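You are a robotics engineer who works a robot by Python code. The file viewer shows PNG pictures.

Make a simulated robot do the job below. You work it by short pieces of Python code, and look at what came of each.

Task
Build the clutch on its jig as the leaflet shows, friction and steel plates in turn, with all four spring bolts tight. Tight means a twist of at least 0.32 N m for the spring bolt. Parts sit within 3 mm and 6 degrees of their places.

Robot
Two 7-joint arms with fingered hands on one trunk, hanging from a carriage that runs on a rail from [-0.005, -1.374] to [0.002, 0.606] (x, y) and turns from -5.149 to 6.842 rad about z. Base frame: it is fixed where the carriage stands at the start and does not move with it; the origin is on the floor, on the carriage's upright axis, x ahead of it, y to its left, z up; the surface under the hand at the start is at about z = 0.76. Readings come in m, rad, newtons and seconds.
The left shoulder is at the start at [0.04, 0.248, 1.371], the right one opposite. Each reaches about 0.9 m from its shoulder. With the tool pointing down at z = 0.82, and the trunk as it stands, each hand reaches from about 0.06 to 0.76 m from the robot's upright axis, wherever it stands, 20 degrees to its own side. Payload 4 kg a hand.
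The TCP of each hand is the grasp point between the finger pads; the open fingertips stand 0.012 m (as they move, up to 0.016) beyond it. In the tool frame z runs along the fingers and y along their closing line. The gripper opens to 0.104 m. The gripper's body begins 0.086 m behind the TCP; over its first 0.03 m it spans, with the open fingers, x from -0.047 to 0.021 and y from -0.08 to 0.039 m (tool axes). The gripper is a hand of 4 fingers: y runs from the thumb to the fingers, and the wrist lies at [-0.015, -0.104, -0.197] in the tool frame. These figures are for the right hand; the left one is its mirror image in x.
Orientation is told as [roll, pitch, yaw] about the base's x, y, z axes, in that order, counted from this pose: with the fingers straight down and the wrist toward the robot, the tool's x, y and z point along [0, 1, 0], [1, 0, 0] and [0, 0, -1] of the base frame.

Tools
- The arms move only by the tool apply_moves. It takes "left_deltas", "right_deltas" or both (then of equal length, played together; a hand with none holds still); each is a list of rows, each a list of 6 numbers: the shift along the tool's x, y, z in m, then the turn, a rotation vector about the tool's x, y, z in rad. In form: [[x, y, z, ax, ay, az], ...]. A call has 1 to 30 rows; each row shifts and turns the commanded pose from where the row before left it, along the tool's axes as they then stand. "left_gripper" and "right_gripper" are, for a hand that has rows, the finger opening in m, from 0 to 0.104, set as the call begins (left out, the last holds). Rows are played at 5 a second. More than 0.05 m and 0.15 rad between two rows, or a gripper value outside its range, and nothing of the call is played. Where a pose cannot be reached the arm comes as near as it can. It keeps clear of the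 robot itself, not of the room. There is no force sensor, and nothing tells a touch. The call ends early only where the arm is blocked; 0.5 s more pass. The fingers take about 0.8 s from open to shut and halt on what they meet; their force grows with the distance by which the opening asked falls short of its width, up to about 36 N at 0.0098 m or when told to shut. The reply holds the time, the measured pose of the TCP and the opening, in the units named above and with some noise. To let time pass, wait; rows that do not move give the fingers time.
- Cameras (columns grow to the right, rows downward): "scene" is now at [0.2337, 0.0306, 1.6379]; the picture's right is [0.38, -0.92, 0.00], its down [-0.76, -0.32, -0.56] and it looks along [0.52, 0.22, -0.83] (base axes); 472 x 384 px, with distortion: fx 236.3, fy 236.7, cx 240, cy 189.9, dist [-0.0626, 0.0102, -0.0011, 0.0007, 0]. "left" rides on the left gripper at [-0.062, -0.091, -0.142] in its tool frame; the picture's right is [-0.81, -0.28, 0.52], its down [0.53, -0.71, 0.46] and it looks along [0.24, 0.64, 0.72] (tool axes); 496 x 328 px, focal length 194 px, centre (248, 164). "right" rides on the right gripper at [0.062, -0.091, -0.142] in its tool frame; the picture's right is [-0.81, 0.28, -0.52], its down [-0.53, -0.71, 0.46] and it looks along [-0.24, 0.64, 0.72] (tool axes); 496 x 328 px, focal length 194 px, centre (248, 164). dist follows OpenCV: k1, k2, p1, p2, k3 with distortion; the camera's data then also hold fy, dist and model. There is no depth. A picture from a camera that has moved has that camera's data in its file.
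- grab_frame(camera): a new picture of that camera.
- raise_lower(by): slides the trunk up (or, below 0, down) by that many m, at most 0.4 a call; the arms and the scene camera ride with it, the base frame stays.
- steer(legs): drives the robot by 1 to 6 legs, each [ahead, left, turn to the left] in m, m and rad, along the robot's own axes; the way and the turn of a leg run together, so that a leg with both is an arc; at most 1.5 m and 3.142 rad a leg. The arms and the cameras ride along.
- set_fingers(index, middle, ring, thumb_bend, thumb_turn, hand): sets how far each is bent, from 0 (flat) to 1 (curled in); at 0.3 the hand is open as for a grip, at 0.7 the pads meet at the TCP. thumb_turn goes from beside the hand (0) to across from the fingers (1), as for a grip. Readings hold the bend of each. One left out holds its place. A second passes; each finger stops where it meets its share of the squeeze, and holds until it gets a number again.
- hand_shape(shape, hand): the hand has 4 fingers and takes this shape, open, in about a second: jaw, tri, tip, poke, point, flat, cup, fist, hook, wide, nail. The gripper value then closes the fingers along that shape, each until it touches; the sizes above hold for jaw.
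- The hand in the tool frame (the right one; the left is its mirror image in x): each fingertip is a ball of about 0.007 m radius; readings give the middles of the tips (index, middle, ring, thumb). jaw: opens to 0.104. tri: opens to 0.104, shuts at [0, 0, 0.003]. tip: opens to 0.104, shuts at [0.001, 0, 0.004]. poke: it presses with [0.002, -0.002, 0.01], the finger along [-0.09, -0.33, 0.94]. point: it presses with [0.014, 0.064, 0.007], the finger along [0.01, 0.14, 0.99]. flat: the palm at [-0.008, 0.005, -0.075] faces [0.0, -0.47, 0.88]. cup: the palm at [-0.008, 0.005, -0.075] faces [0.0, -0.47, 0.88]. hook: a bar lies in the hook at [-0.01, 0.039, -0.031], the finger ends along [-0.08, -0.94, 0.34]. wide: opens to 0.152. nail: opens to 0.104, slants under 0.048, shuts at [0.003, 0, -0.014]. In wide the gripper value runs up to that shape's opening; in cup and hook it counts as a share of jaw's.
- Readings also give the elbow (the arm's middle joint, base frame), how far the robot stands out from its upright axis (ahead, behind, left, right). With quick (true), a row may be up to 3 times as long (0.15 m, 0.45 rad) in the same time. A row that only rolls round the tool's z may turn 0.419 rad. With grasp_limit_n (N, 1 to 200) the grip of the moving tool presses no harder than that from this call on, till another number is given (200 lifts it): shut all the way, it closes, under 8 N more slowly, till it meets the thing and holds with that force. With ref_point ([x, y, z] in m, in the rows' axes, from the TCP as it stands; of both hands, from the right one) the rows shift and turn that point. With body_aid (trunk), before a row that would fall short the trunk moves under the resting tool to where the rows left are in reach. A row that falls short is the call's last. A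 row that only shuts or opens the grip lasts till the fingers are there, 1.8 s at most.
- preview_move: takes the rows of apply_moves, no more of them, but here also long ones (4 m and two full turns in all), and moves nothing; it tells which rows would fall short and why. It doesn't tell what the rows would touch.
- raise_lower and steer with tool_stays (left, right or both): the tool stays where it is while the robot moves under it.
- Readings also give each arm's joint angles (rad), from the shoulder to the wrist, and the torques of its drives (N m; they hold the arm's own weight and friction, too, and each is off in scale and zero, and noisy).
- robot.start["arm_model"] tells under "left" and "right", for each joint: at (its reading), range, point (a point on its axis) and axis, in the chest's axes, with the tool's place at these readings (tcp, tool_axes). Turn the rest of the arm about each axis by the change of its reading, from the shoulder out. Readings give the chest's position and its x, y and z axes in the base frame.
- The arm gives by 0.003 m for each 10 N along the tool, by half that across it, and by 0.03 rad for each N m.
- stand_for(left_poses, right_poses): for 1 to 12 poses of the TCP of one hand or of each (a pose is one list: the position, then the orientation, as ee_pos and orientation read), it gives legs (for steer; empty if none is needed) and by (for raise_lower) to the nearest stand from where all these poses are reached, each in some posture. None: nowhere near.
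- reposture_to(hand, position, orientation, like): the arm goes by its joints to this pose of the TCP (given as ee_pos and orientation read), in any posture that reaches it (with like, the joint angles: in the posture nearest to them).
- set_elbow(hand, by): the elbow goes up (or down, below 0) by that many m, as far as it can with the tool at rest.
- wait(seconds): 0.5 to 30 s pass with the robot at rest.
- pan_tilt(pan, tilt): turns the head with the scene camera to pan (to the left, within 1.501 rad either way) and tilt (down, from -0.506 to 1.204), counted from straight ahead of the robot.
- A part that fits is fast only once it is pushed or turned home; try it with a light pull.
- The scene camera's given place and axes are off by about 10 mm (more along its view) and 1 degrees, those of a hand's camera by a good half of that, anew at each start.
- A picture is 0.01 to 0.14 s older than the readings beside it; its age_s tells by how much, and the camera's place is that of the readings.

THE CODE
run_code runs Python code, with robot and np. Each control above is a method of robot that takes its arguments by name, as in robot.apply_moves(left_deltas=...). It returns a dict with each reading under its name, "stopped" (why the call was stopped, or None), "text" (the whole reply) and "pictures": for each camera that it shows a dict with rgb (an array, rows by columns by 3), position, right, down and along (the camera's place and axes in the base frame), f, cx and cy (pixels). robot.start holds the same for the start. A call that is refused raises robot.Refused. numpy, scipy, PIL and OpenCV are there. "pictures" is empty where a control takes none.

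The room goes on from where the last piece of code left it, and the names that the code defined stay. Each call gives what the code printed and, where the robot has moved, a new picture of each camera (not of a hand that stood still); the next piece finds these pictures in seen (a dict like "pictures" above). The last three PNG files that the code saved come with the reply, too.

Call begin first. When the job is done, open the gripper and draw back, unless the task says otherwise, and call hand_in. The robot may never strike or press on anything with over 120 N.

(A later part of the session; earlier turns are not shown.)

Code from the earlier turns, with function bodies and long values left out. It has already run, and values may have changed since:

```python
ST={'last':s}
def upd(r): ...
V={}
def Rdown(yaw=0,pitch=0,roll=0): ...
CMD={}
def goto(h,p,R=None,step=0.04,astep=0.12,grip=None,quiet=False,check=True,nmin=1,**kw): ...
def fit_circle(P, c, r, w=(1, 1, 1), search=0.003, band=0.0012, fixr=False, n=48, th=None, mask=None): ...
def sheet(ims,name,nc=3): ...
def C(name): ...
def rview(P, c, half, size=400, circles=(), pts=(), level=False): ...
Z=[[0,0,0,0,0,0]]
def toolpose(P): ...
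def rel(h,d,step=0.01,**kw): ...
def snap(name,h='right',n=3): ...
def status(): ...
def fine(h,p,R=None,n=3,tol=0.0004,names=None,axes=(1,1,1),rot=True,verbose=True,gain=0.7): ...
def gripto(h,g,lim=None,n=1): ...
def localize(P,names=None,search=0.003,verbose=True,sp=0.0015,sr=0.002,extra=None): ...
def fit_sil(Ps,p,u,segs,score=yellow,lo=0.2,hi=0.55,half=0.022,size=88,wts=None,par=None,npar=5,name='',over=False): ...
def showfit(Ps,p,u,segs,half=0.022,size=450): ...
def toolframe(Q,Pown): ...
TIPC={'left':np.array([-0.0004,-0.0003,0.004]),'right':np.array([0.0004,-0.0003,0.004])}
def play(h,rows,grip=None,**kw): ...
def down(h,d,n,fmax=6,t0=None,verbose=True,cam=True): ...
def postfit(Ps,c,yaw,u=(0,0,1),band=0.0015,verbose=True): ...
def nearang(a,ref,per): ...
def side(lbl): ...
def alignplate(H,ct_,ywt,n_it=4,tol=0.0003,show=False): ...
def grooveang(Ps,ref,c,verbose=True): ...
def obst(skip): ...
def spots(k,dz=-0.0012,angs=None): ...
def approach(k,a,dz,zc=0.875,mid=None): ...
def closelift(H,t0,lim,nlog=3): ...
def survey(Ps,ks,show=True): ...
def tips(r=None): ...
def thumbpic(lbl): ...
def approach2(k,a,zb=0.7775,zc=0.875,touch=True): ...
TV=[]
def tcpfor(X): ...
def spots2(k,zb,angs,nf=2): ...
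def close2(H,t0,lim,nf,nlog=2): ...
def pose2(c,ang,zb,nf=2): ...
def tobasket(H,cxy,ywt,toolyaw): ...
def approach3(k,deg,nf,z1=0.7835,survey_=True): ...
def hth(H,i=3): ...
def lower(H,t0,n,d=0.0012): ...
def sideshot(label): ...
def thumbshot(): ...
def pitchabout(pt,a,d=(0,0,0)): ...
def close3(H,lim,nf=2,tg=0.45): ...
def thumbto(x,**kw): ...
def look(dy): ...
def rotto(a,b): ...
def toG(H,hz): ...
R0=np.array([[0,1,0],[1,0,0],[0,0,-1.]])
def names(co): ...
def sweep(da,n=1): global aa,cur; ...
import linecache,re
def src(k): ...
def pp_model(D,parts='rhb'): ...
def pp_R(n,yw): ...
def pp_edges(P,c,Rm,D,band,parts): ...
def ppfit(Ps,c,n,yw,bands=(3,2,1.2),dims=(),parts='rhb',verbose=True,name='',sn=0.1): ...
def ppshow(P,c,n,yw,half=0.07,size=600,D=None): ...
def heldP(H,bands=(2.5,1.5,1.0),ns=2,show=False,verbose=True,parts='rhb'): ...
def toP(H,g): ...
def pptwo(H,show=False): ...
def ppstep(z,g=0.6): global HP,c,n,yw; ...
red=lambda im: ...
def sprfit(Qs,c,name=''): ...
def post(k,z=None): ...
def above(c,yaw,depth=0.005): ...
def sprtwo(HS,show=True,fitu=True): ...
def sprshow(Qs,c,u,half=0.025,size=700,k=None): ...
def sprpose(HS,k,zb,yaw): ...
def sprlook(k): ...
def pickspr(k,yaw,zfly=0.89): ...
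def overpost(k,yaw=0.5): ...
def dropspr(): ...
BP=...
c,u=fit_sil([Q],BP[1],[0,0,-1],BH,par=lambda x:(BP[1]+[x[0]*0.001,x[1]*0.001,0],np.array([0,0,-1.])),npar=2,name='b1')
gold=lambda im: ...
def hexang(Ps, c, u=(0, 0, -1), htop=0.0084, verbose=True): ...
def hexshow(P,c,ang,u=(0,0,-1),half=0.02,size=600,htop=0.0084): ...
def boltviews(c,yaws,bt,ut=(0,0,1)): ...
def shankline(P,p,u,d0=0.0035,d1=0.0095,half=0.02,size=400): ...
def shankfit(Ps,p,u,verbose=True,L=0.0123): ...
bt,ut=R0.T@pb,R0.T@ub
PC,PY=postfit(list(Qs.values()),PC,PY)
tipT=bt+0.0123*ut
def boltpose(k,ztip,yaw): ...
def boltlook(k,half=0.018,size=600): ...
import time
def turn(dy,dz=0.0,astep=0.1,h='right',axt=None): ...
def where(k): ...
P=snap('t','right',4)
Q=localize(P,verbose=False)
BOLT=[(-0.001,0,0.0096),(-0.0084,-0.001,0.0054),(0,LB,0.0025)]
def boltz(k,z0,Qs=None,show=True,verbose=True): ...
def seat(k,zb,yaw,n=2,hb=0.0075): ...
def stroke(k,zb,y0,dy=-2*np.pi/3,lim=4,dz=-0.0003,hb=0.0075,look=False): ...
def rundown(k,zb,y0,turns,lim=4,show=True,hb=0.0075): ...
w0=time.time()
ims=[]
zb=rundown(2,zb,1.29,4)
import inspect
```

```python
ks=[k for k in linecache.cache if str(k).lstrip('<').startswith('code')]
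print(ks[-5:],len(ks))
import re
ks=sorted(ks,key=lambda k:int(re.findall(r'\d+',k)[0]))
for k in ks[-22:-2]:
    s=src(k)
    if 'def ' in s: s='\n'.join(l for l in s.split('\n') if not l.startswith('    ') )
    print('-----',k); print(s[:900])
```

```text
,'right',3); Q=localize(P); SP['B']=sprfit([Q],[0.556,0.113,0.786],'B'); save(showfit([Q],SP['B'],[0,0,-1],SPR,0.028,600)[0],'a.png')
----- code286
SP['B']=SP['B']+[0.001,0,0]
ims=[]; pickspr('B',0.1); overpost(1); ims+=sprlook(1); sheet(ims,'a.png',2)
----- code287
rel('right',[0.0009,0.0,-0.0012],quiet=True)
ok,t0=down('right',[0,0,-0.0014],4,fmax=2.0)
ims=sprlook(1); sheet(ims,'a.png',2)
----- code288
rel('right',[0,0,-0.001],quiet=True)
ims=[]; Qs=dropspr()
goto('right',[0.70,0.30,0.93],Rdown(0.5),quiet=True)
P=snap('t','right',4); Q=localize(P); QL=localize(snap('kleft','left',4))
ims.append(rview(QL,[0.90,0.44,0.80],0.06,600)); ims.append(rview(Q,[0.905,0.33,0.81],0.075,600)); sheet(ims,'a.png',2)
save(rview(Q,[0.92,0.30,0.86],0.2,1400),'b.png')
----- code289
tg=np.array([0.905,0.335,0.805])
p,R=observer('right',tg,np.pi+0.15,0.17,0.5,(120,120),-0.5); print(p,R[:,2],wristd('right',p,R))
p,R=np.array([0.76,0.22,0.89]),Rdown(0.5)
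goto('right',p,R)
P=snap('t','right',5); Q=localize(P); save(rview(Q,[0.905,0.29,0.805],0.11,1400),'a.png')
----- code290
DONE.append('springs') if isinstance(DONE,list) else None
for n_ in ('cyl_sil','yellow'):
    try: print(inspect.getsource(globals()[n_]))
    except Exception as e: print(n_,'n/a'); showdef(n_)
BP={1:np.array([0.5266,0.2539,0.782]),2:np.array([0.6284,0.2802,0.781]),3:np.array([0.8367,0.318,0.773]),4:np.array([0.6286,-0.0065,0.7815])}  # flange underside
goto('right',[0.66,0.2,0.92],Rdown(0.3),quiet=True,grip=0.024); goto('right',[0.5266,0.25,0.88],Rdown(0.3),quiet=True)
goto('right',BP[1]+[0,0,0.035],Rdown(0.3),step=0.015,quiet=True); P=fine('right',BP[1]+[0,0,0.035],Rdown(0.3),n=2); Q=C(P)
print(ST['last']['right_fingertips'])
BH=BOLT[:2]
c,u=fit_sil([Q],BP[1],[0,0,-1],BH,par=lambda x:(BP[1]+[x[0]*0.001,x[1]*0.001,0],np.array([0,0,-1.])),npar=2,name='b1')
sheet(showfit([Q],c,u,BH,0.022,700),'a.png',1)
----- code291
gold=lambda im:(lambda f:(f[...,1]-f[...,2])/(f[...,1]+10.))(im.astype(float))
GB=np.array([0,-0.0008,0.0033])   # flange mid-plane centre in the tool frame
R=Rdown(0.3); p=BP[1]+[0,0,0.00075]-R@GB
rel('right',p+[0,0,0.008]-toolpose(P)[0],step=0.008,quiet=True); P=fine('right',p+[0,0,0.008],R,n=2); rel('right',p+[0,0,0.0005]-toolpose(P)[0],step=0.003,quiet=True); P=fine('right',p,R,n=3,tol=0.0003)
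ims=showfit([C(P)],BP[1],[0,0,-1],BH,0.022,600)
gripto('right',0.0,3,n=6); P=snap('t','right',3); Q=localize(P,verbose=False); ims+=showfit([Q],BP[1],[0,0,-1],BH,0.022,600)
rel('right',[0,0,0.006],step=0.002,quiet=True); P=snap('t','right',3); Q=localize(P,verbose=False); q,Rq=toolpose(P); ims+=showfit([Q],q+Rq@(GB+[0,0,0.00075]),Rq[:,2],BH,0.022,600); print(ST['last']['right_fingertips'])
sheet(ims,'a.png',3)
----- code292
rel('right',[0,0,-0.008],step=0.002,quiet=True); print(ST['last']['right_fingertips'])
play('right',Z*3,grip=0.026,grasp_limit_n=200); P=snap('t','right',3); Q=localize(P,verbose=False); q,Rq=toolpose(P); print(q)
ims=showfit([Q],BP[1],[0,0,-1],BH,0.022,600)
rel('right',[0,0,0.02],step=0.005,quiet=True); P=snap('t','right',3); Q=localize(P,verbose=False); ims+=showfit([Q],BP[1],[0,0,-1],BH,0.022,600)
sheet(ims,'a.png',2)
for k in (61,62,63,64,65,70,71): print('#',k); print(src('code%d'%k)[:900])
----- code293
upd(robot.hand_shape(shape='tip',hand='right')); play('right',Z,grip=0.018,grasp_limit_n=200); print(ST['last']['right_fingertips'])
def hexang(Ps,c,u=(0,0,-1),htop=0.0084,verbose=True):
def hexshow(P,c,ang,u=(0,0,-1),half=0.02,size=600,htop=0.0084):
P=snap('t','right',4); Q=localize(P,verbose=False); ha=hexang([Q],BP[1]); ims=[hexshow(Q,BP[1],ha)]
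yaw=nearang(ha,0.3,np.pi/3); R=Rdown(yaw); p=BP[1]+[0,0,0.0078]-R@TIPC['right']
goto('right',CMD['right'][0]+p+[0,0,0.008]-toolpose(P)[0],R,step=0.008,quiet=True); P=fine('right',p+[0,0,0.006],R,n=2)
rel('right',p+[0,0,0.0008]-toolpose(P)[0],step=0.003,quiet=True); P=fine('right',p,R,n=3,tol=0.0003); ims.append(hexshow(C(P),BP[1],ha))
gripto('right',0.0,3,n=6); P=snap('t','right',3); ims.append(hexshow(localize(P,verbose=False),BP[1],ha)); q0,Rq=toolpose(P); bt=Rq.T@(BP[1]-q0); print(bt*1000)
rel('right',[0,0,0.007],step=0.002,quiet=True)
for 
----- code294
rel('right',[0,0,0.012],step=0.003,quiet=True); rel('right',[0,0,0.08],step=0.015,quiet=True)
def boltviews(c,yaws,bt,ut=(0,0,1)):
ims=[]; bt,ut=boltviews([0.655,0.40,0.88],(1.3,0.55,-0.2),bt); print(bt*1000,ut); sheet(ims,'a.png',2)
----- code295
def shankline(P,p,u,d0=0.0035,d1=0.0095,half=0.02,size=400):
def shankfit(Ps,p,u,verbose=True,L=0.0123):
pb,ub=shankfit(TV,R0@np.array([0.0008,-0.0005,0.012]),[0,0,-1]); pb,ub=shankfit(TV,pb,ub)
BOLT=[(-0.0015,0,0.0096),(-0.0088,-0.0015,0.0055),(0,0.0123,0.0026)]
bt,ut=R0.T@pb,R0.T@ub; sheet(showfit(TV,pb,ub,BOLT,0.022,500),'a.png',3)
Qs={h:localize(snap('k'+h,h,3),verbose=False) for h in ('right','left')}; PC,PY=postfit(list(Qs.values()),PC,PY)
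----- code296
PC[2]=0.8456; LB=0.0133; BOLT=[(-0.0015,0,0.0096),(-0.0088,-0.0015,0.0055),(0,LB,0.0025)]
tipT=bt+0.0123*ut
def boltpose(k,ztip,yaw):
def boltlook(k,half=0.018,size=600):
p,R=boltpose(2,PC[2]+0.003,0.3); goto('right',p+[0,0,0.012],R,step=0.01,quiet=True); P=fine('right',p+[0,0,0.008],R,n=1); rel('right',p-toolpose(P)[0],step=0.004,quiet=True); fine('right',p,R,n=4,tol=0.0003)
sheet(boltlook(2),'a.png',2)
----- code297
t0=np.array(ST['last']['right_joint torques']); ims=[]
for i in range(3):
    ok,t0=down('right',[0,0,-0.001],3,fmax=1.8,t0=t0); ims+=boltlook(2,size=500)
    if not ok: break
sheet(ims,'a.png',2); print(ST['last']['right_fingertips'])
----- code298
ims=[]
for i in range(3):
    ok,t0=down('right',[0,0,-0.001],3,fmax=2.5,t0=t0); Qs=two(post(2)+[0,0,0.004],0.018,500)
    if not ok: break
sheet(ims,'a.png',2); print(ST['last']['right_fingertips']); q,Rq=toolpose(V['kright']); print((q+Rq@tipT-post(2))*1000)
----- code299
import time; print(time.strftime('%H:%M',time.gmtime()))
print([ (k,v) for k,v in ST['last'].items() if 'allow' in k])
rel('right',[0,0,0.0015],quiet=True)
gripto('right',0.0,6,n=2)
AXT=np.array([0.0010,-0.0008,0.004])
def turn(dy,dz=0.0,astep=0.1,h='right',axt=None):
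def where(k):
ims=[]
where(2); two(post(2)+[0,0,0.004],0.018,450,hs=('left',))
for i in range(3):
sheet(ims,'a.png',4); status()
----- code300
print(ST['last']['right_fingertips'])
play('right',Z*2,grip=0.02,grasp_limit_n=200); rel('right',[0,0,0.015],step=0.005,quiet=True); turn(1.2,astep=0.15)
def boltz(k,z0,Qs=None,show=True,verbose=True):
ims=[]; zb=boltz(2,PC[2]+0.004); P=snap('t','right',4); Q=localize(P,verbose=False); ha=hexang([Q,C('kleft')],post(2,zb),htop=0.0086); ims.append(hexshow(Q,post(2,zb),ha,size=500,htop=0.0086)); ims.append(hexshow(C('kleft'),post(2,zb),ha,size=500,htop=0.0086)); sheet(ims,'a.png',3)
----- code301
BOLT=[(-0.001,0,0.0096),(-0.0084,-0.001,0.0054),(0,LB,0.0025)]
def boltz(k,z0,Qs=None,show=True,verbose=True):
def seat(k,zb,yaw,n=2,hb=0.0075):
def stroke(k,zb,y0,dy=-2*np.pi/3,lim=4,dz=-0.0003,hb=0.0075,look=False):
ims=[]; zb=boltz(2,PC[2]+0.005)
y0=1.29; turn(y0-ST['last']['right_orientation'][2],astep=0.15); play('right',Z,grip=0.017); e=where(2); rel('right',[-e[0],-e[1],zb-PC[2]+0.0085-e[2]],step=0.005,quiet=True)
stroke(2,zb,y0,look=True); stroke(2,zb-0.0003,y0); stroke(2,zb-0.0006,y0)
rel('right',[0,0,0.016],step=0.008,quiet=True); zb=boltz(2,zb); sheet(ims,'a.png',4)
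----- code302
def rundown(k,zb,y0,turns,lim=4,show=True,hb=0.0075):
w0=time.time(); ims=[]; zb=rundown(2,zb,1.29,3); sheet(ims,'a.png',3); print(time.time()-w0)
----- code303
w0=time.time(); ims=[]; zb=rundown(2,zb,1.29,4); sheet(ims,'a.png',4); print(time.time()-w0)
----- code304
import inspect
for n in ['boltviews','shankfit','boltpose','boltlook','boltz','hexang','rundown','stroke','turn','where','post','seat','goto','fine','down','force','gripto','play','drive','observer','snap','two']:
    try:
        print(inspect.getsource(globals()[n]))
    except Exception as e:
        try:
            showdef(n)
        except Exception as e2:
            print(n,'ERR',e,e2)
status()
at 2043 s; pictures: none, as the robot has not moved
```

```python
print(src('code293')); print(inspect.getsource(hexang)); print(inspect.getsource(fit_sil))
rel('right',[0,0,0.03],step=0.01,quiet=True)
goto('right',[0.635,0.30,0.895],Rdown(0.4),quiet=True)
goto('right',BP[2]+[0,0,0.045],Rdown(0.3),step=0.015,quiet=True); P=fine('right',BP[2]+[0,0,0.04],Rdown(0.3),n=2); Q=C(P)
BH=BOLT[:2]
c,u=fit_sil([Q],BP[2],[0,0,-1],BOLT,par=lambda x:(BP[2]+[x[0]*0.001,x[1]*0.001,0],np.array([0,0,-1.])),npar=2,name='b2',score=gold,lo=0.25,hi=0.5,over=True)
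ims=showfit([Q],c,u,BOLT,0.022,700)+showfit([Q],BP[2],u,BOLT,0.06,700); sheet(ims,'a.png',2)
```

```text
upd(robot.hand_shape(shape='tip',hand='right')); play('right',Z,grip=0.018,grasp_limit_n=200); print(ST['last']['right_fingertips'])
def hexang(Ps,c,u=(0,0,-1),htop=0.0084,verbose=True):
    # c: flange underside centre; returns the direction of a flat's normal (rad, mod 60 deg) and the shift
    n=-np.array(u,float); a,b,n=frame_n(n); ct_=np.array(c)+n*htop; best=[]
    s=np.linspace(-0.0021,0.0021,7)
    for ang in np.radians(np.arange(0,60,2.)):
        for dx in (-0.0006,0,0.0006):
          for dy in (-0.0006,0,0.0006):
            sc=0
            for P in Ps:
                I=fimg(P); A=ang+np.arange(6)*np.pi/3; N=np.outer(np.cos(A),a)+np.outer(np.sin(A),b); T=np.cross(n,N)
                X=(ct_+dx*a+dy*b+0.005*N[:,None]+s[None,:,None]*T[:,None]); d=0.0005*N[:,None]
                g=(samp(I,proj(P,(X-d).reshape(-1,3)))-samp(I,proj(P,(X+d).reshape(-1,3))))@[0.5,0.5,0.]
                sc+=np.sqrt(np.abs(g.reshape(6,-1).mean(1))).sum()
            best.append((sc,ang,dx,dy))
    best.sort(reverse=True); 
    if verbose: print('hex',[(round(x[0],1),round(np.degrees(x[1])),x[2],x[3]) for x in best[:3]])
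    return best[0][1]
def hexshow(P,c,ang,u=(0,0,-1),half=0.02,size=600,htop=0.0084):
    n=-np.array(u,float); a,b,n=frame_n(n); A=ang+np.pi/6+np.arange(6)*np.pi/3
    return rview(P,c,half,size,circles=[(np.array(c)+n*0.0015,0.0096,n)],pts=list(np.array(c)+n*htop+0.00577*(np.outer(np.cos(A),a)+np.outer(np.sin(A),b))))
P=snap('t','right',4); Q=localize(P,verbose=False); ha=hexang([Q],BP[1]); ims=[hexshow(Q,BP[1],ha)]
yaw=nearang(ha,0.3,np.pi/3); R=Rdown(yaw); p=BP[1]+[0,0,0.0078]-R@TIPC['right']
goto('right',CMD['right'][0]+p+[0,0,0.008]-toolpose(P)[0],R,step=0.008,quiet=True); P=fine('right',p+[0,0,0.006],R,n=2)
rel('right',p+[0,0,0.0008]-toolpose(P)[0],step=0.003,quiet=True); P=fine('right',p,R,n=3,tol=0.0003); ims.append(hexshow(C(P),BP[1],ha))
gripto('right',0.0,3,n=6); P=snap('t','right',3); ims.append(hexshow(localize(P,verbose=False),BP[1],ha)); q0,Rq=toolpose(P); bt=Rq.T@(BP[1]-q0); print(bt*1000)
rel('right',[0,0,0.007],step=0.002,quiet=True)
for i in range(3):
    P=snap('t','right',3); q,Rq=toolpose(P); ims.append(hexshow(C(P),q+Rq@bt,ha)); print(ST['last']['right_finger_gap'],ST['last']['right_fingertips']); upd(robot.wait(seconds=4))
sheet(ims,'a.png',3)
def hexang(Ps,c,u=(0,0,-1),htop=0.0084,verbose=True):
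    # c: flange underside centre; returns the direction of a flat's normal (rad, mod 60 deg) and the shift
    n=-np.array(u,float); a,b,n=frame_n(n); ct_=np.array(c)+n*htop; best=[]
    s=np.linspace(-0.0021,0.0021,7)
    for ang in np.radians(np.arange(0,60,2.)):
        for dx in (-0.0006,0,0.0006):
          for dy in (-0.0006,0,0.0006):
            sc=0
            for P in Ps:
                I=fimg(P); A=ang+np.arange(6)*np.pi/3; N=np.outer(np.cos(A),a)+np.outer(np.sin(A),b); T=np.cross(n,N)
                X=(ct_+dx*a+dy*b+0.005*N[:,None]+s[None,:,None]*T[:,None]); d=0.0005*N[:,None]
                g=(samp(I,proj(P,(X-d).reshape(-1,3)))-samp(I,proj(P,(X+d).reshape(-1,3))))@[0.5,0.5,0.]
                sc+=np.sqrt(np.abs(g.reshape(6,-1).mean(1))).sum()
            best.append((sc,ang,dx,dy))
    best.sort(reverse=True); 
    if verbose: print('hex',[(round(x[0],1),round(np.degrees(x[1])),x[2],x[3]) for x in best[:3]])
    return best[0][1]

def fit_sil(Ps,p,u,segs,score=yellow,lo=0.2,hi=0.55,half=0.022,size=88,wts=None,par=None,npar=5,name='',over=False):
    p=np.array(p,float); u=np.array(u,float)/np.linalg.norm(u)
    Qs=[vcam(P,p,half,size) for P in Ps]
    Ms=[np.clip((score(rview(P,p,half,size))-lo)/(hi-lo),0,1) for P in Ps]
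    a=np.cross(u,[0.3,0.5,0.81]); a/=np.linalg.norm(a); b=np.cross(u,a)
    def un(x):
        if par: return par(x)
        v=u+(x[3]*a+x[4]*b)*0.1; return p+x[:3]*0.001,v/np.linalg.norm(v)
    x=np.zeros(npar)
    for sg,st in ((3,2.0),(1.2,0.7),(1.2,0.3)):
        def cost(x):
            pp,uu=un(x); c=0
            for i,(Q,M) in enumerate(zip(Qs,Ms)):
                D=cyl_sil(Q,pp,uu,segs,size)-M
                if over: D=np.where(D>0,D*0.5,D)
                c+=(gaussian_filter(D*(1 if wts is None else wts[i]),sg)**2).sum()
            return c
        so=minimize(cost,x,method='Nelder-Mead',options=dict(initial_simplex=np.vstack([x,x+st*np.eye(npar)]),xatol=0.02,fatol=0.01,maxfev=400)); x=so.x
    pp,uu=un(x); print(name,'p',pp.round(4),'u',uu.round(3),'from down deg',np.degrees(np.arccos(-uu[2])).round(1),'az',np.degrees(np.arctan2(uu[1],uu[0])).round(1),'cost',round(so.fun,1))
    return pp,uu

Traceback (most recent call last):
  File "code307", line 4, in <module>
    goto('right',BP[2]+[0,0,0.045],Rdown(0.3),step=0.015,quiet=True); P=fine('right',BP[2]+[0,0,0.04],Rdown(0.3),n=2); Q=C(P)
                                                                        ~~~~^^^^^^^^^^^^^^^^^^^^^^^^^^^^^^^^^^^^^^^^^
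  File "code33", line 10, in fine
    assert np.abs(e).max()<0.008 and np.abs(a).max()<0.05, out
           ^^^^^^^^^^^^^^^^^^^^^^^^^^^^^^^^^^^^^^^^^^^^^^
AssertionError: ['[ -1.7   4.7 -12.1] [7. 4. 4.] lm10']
at 2048 s; pictures: scene, right
```

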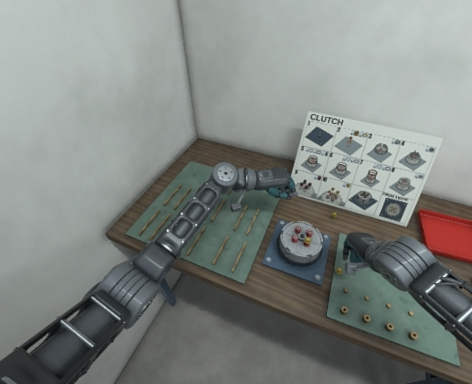

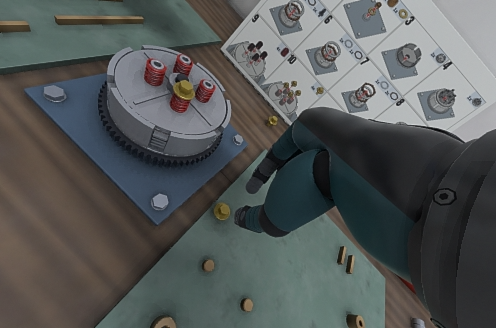

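```python
def goc(h,p,R,step=0.008,names=None):
    # one camera-corrected move (no limit on the error)
    P=snap('t'+h,h,2); localize(P,names,verbose=False); q,Rq=toolpose(P); assert P['nlm']>=2
    e=np.array(p)-q; assert np.linalg.norm(e)<0.06,e
    goto(h,CMD[h][0]+e,R,step=step,quiet=True)
def findbolt(i,yaw):
    P=snap('t','right',4); Q=localize(P,verbose=False); b0=BP[i].copy()
    c,u=fit_sil([Q],b0,[0,0,-1],BOLT,par=lambda x:(b0+[x[0]*0.001,x[1]*0.001,0],np.array([0,0,-1.])),npar=2,name='b%d'%i,score=gold,lo=0.25,hi=0.5,over=True)
    ha=hexang([Q],c); ims.extend(showfit([Q],c,u,BOLT,0.022,600)); ims.append(hexshow(Q,c,ha)); return c,ha
ims=[]
goc('right',BP[2]+[0,0,0.035],Rdown(0.3)); P=fine('right',BP[2]+[0,0,0.035],Rdown(0.3),n=2)
c,ha=findbolt(2,0.3); sheet(ims,'a.png',2)
```

```text
fine right [-0.6 -0.3 -1.2] [8. 5. 7.] lm11 -> [-0.3 -0.3  0.7] [-1.  0. -2.] lm11 -> [ 0.5 -0.1  0.5] [3. 3. 3.] lm10
b2 p [0.6289 0.2811 0.781 ] u [ 0.  0. -1.] from down deg 0.0 az 0.0 cost 89.3
hex [(np.float64(20.8), 24, 0, -0.0006), (np.float64(20.8), 40, 0, -0.0006), (np.float64(20.7), 38, 0, -0.0006)]
at 2050 s; pictures: scene, right, a.png
```

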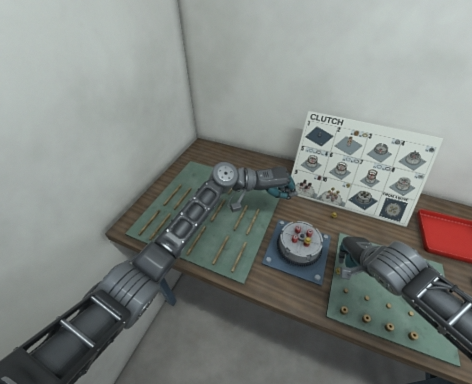

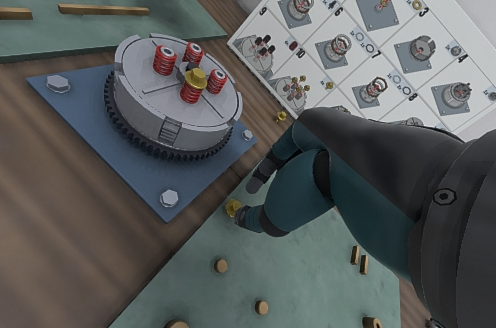

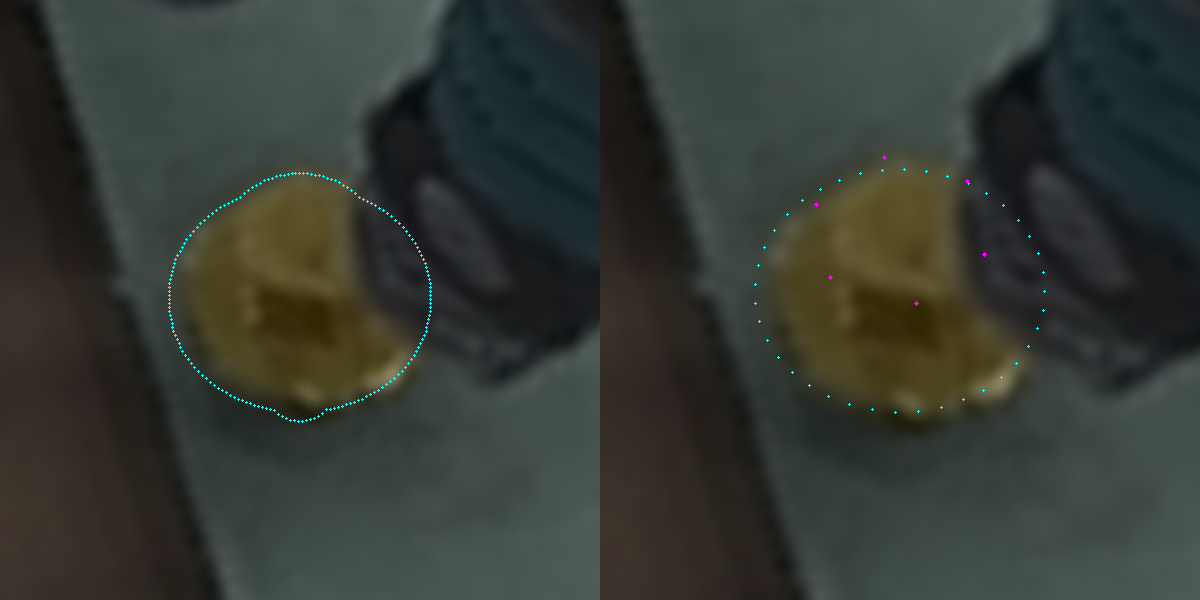

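```python
ims=[]
rel('right',[-0.004,-0.014,-0.005],step=0.008,quiet=True); upd(robot.wait(seconds=0.5))
c,ha=findbolt(2,0.3); Q1=C('t')
R=Rdown(-0.4); goto('right',CMD['right'][0]+[-0.008,0.006,0],R,step=0.01,quiet=True); upd(robot.wait(seconds=0.5))
c2,ha2=findbolt(2,0.3); Q2=C('t')
sheet(ims,'a.png',2)
```

```text
b2 p [0.6288 0.2801 0.781 ] u [ 0.  0. -1.] from down deg 0.0 az 0.0 cost 33.9
hex [(np.float64(27.2), 20, 0, 0), (np.float64(27.2), 18, 0, 0), (np.float64(27.1), 22, 0, 0)]
b2 p [0.6286 0.2799 0.781 ] u [ 0.  0. -1.] from down deg 0.0 az 0.0 cost 30.1
hex [(np.float64(30.4), 30, 0, 0), (np.float64(30.4), 28, 0, 0), (np.float64(30.3), 32, 0, 0)]
at 2054 s; pictures: scene, right, a.png
```

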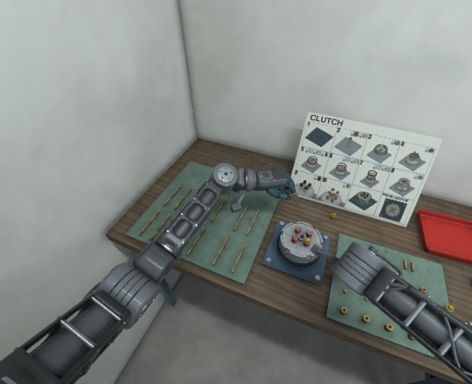

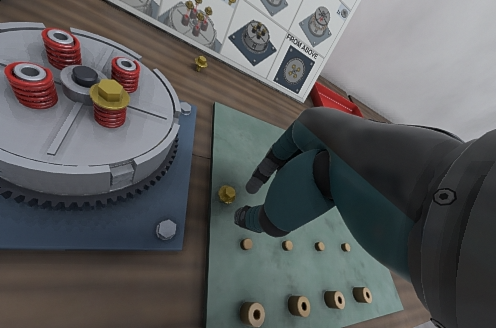

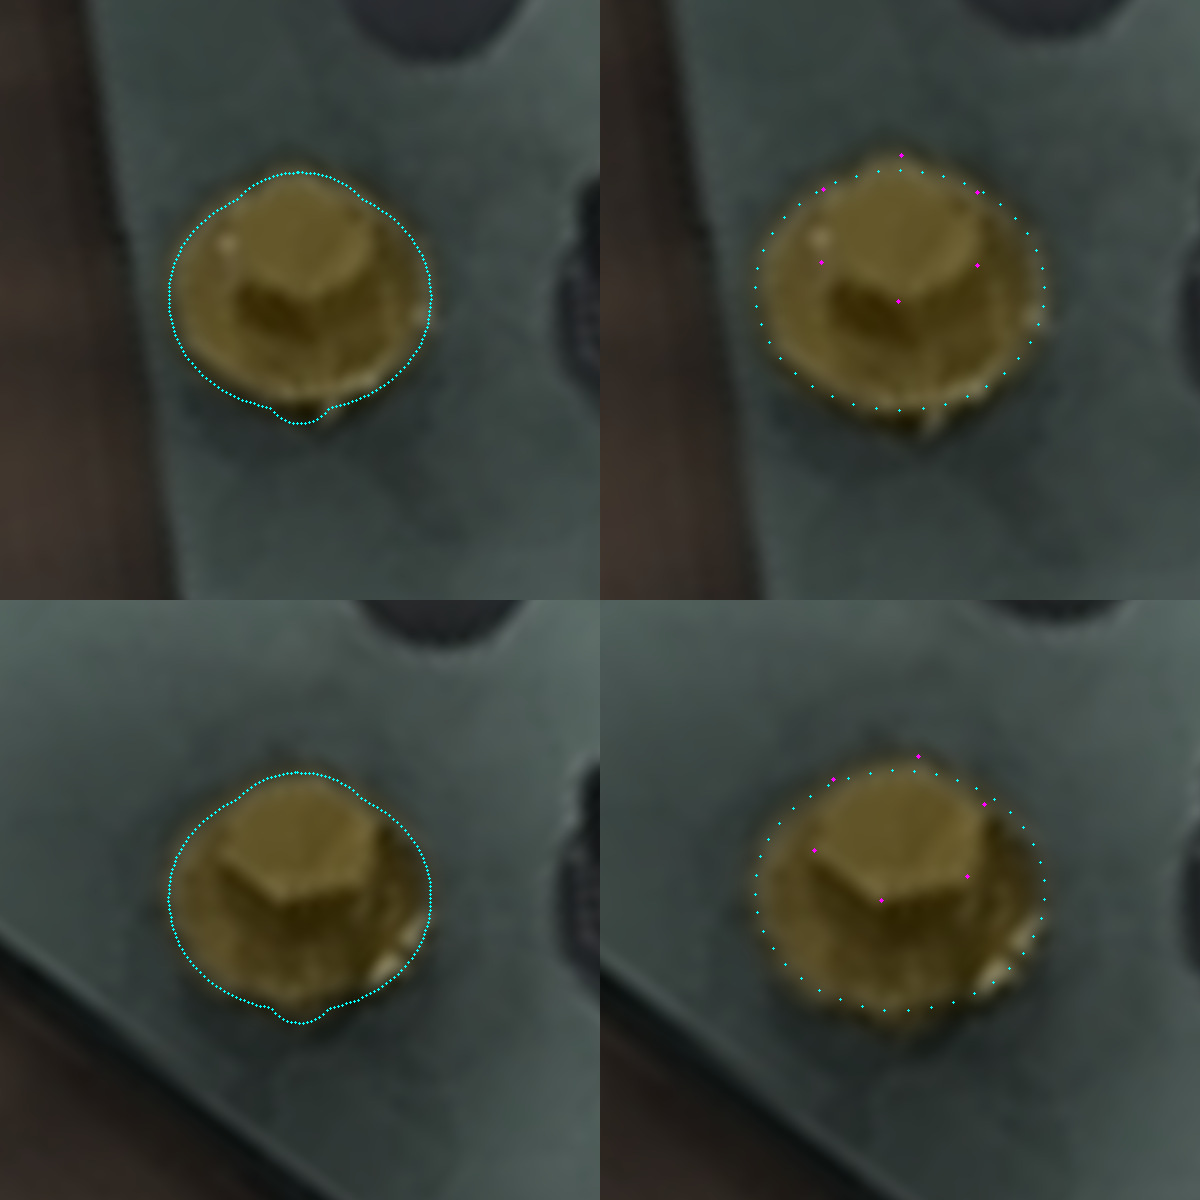

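```python
def pickbolt(i,ha,ynear=0.3,hz=0.0078):
    yaw=nearang(ha,ynear,np.pi/3); R=Rdown(yaw); p=BP[i]+[0,0,hz]-R@TIPC['right']
    play('right',Z,grip=0.018,grasp_limit_n=200)
    goc('right',p+[0,0,0.022],R); goc('right',p+[0,0,0.012],R); P=fine('right',p+[0,0,0.009],R,n=2)
    rel('right',p+[0,0,0.0008]-toolpose(P)[0],step=0.003,quiet=True); P=fine('right',p,R,n=3,tol=0.0003); ims.append(hexshow(C(P),BP[i],ha,size=500))
    gripto('right',0.0,3,n=6); P=snap('t','right',3); ims.append(hexshow(localize(P,verbose=False),BP[i],ha,size=500)); q0,Rq=toolpose(P); bt=Rq.T@(BP[i]-q0); print('bt',bt*1000)
    rel('right',[0,0,0.007],step=0.002,quiet=True)
    P=snap('t','right',3); q,Rq=toolpose(P); ims.append(hexshow(C(P),q+Rq@bt,ha,size=500)); print(ST['last']['right_finger_gap'],ST['last']['right_fingertips'])
    return bt
BP[2]=np.array([0.6287,0.2800,0.781]); ims=[]
bt=pickbolt(2,np.radians(28)); sheet(ims,'a.png',3)
```

```text
fine right [ 0.3 -0.4 -2.3] [9. 8. 6.] lm9 -> [-0.1 -0.1 -1.1] [3. 5. 5.] lm9 -> [ 0.3  0.4 -0.3] [1. 4. 5.] lm9
fine right [-1.1 -0.4 -0.4] [1. 3. 5.] lm8 -> [-0.4 -0.  -0.3] [1. 4. 5.] lm8 -> [-0.2  0.3 -0.2] [2. 4. 5.] lm8 -> [-0.2  0.4 -0.1] [1. 3. 5.] lm8
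t=2061.9 grip right 0.0 -> gap 0.009 tips [[0.0011, 0.0097, 0.0032], [-0.0093, -0.0039, -0.0515], [-0.0258, -0.0054, -0.0601], [-0.0004, -0.0106, 0.0036]]
bt [ 0.99688762 -0.94921945 12.01696102]
0.0089 [[0.0011, 0.0097, 0.0032], [-0.0093, -0.0039, -0.0515], [-0.0258, -0.0054, -0.0601], [-0.0004, -0.0106, 0.0036]]
at 2063 s; pictures: scene, right, a.png
```

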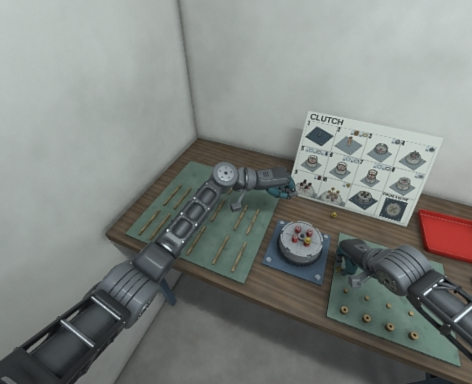

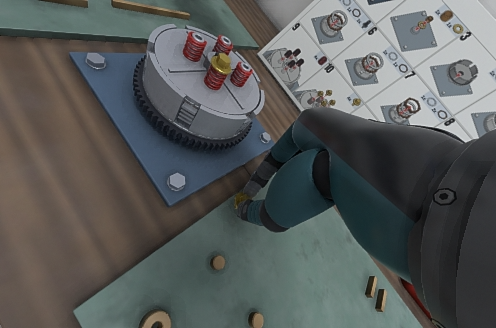

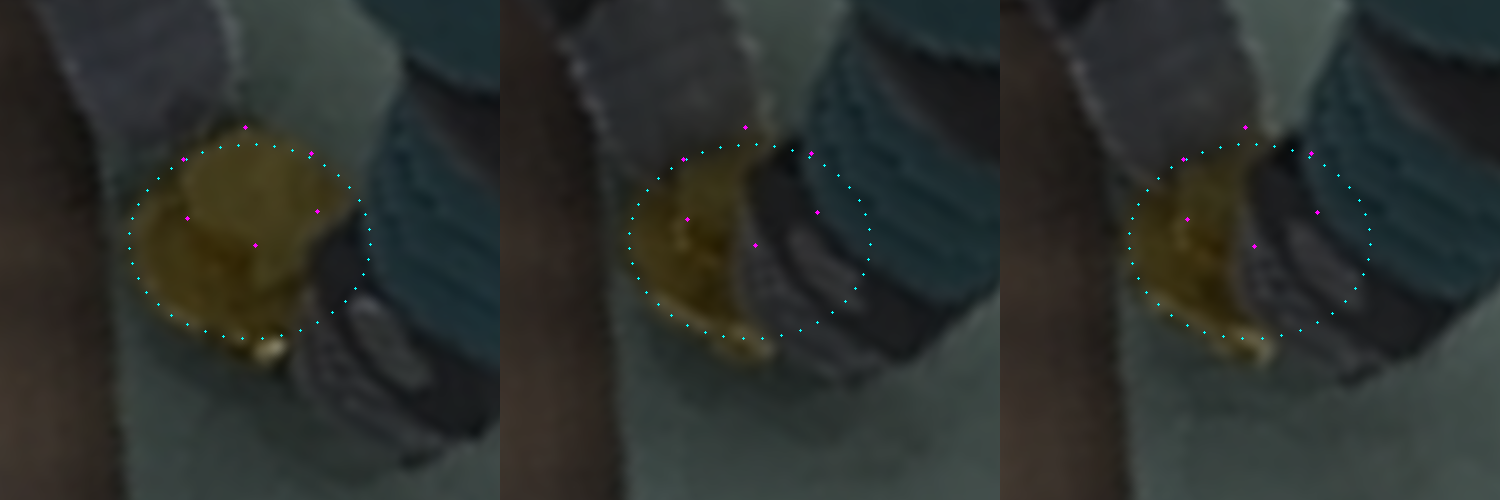

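```python
def measure(bt0):
    global bt,ut,tipT
    TV.clear()
    for yw_ in (1.3,0.55,-0.2):
        R=Rdown(yw_); goto('right',np.array([0.655,0.40,0.883])-R@bt0,R,step=0.02,astep=0.1,quiet=True); upd(robot.wait(seconds=0.5))
        Q={h:localize(snap('k'+h,h,3),verbose=False) for h in ('right','left')}; TV.append(toolframe(Q['left'],V['kright']))
    pb,ub=shankfit(TV,R0@bt0,[0,0,-1]); pb,ub=shankfit(TV,pb,ub)
    bt,ut=R0.T@pb,R0.T@ub; tipT=bt+0.0123*ut; ims.extend(showfit(TV,pb,ub,BOLT,0.022,500)); print(bt*1000,ut)
rel('right',[0,0,0.012],step=0.003,quiet=True); rel('right',[0,0,0.085],step=0.015,quiet=True)
ims=[]; measure(np.array([0.0008,-0.0005,0.012])); sheet(ims,'a.png',3)
```

```text
shank p [ -1.    1.8 -11.7] u [ 0.008  0.014 -1.   ] tip [ -0.9   2.  -24. ] w [np.float64(4.3), np.float64(4.1), np.float64(4.4)] rms mm 0.06
shank p [ -1.    1.8 -11.6] u [ 0.009  0.015 -1.   ] tip [ -0.9   2.  -23.9] w [np.float64(4.3), np.float64(4.1), np.float64(4.3)] rms mm 0.06
[ 1.79683774 -1.02664302 11.64175948] [0.01528217 0.00923249 0.9998406 ]
at 2074 s; pictures: scene, right, a.png
```

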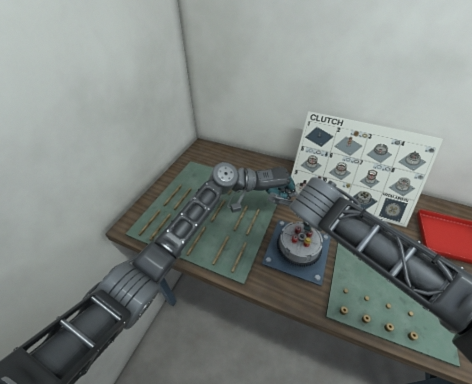

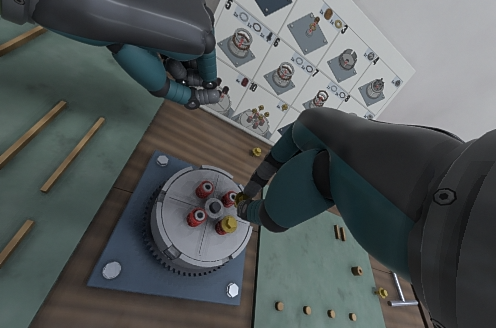

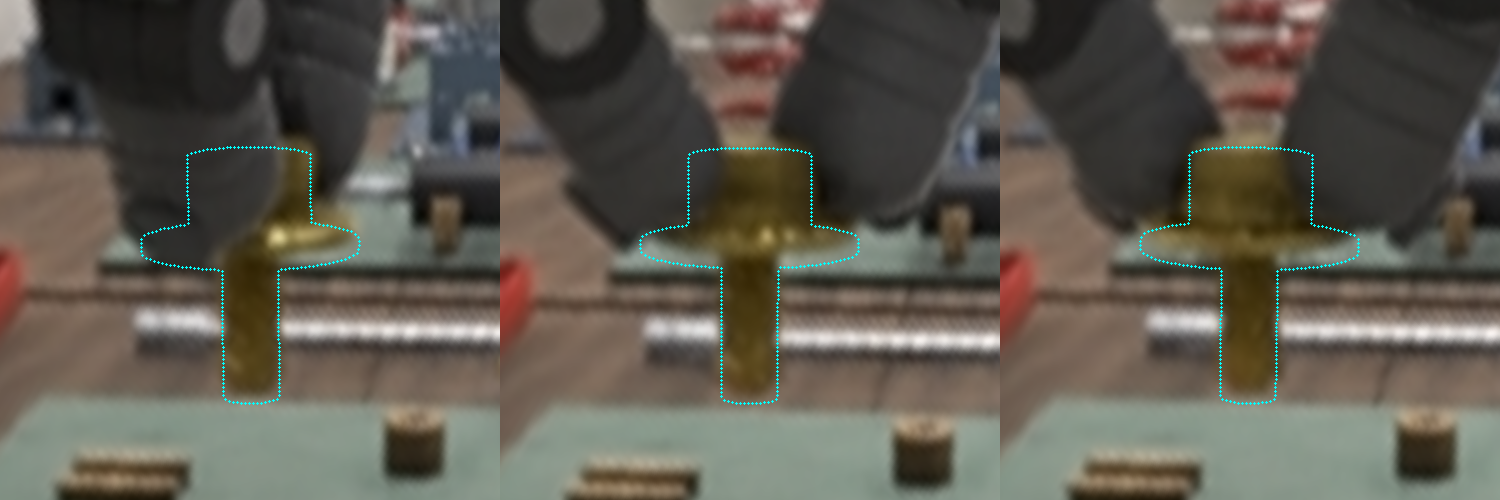

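```python
def overhole(k,yaw=0.3):
    p,R=boltpose(k,PC[2]+0.003,yaw); goc('right',p+[0,0,0.016],R,step=0.01); goc('right',p+[0,0,0.008],R); P=fine('right',p+[0,0,0.008],R,n=1); rel('right',p-toolpose(P)[0],step=0.004,quiet=True); fine('right',p,R,n=4,tol=0.0003)
    return boltlook(k)
ims=overhole(3,0.5); sheet(ims,'a.png',2)
```

```text
fine right [0.3 0.8 0.8] [5. 7. 8.] lm10 -> [ 0.8 -0.2 -1. ] [5. 7. 2.] lm10
fine right [-0.8  0.4 -0.2] [ 5.  7. -2.] lm10 -> [-0.6 -0.   0.4] [ 4.  2. -2.] lm10 -> [ 0.3 -0.3  0.5] [ 0. -5. -2.] lm10 -> [0.8 0.2 0.4] [ 1. -4. -2.] lm10 -> [-0.4  1.4 -0.6] [ 1. -4. -1.] lm10
tip-hole [ 0.3 -1.4  3.7] hole seen [ 1.1 -2.2  0. ] 0.9 shank lateral mm [-0.2 -0.2 -0.2 -0.2 -0.3 -0.3 -0.3]
at 2080 s; pictures: scene, right, a.png
```

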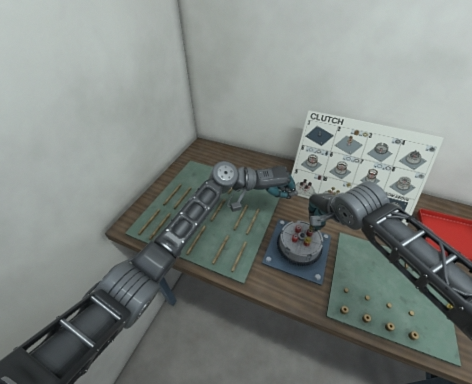

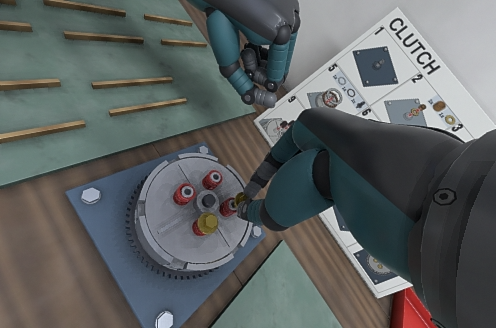

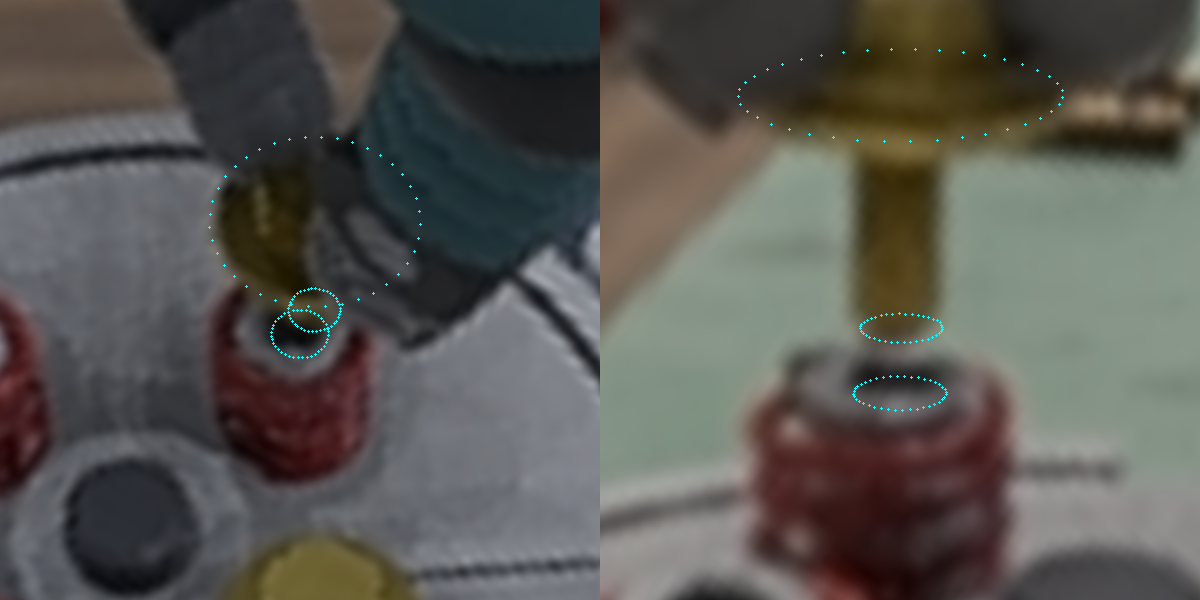

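```python
Qs={h:localize(snap('k'+h,h,4),verbose=False) for h in ('right','left')}
print(PC,np.degrees(PY))
ims=[rview(P,PC,0.04,800,circles=[(post(k),0.0028) for k in range(4)]+[(post(k),0.0056) for k in range(4)]) for P in Qs.values()]; sheet(ims,'a.png',2)
for k in (0,1,3):
  for h in Qs:
    f=fit_circle(Qs[h],post(k),0.0028,(-1,-1,-1),search=0.0015,band=0.001)
    if f: print(k,h,((f['c']-post(k))*1000).round(1),round(f['frac'],2))
```

```text
[0.66466166 0.40355048 0.8456    ] -3.388304813370035
0 right [-0.3  0.5  0. ] 1.0
0 left [-0.4 -1.6  0. ] 0.98
1 right [-0.5 -1.   0. ] 1.0
1 left [-1.3 -3.   0. ] 0.98
3 right [0.8 0.5 0. ] 0.85
3 left [ 1.2 -2.1  0. ] 0.92
at 2080 s; pictures: a.png
```

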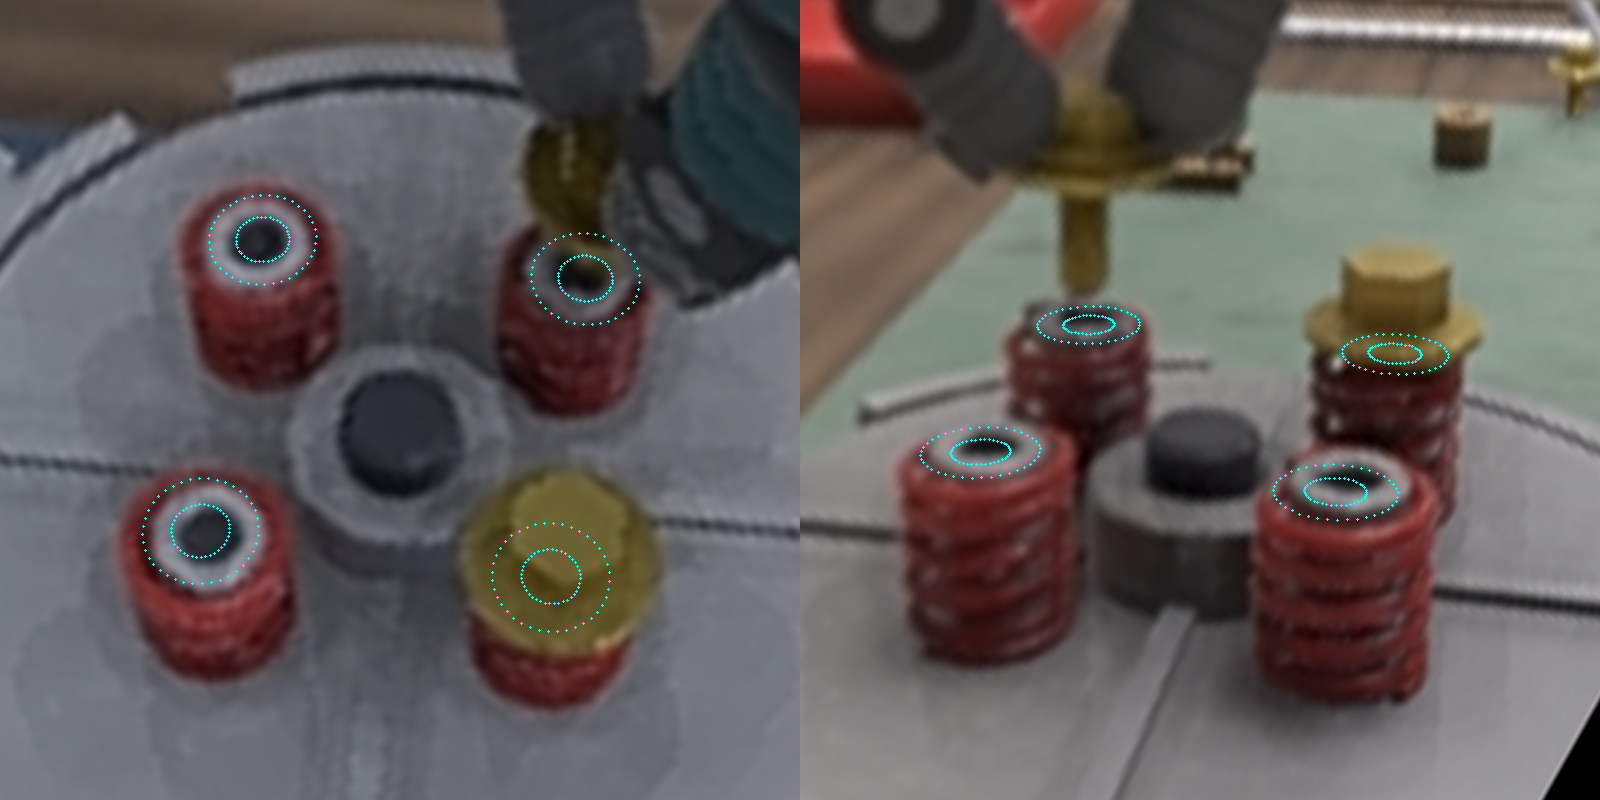

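```python
pc,py=postfit(list(Qs.values()),PC,PY); pc,py=postfit(list(Qs.values()),pc,py)
pc2,py2=postfit([Qs['right']],pc,py)
PC=np.array([pc[0],pc[1],0.8456]); PY=py
p,R=boltpose(3,PC[2]+0.0025,0.5); fine('right',p,R,n=4,tol=0.0003); ims=boltlook(3); sheet(ims,'a.png',2)
```

```text
posts [1, 1, 0, 0] [0.6649 0.4032 0.8458] yaw deg -0.82 res 0.06
posts [1, 1, 0, 0] [0.6648 0.4032 0.8459] yaw deg -0.82 res 0.04
posts [1, 1, 0, 0] [0.6648 0.4032 0.846 ] yaw deg -0.82 res 0.03
fine right [ 0.6  1.8 -1.2] [ 1. -4. -1.] lm10 -> [-0.6 -0.2  0.3] [ 1. -6. -2.] lm10 -> [-0.4 -0.5  0.6] [-3.  2.  6.] lm10 -> [ 0.7 -0.3 -0.5] [-2.  3.  6.] lm10 -> [-0.2  0.5 -0.5] [-2.  3.  1.] lm10
tip-hole [ 0.3 -0.5  3. ] hole seen [-0.1 -2.   0. ] 0.71 shank lateral mm [-0.2 -0.2 -0.2 -0.2 -0.2 -0.2 -0.2]
at 2083 s; pictures: scene, a.png
```

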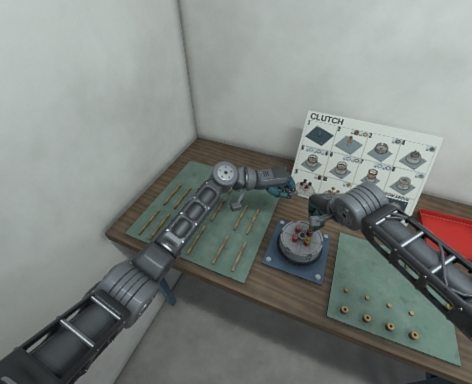

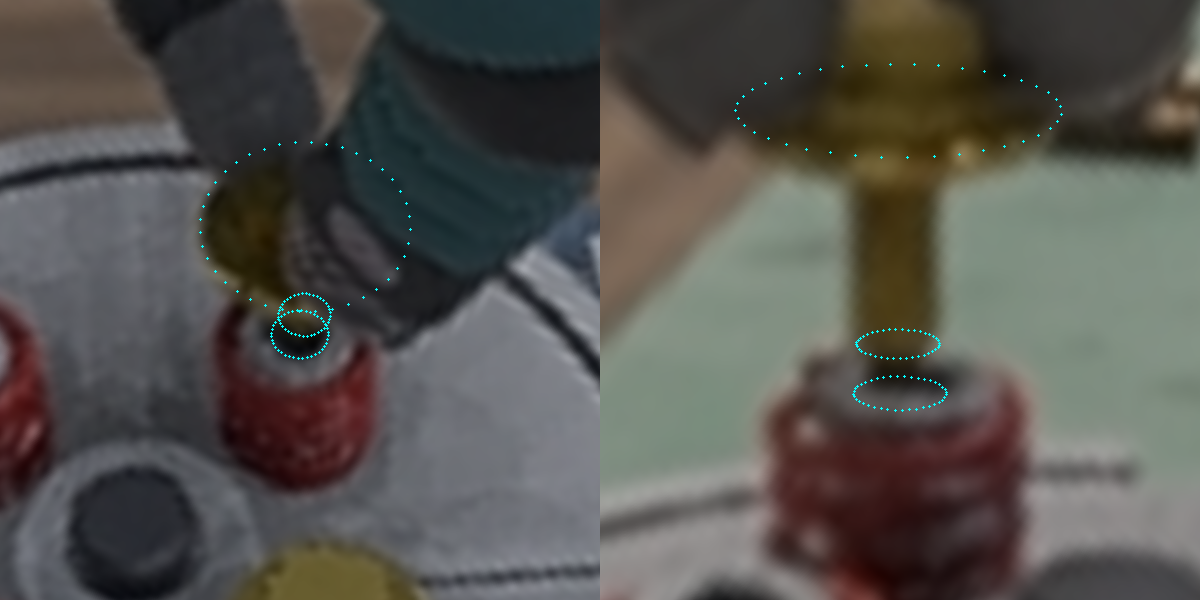

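```python
rel('right',[-0.0006,0.0003,0],quiet=True)
t0=np.array(ST['last']['right_joint torques']); ims=[]
for i in range(3):
    ok,t0=down('right',[0,0,-0.001],2 if i<2 else 3,fmax=1.8,t0=t0); ims+=boltlook(3,size=500)
    if not ok: break
sheet(ims,'a.png',2); print(ST['last']['right_fingertips'])
```

```text
cmd z 0.8651 at [0.6823 0.3856 0.8713] F [ 0.  -0.6  0.4]
  cmd z 0.8641 at [0.6823 0.3856 0.8704] F [-0.5 -0.7  0.7]
tip-hole [-1.   0.6  0.9] hole seen [-0.2 -2.6  0. ] 0.71 shank lateral mm [-0.3 -0.3 -0.2 -0.2 -0.2 -0.2 -0.2]
  cmd z 0.8631 at [0.6825 0.3857 0.8692] F [-0.5 -0.7  0.7]
  cmd z 0.8621 at [0.6826 0.3856 0.8679] F [-0.5 -0.7  0.6]
tip-hole [-0.7  0.6 -1.6] hole seen [ 0.7 -1.8  0. ] 0.52 shank lateral mm [0.  0.1 0.1 0.1 0.1 0.  0.1]
  cmd z 0.8611 at [0.6824 0.3856 0.8677] F [ 0.2 -0.4  0.2]
  cmd z 0.8601 at [0.6825 0.3856 0.8665] F [ 0.1 -0.5  0.3]
  cmd z 0.8591 at [0.6825 0.3856 0.8657] F [-0.7 -0.8  0.9]
tip-hole [-0.8  0.6 -3.8] hole seen [ 0.3 -1.   0. ] 0.58 shank lateral mm [0.2 0.2 0.2 0.2 0.3 0.2]
[[0.0013, 0.0113, 0.0046], [-0.0092, -0.0044, -0.0528], [-0.0248, -0.0052, -0.0606], [0.0002, -0.0088, 0.0031]]
at 2087 s; pictures: scene, right, a.png
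```

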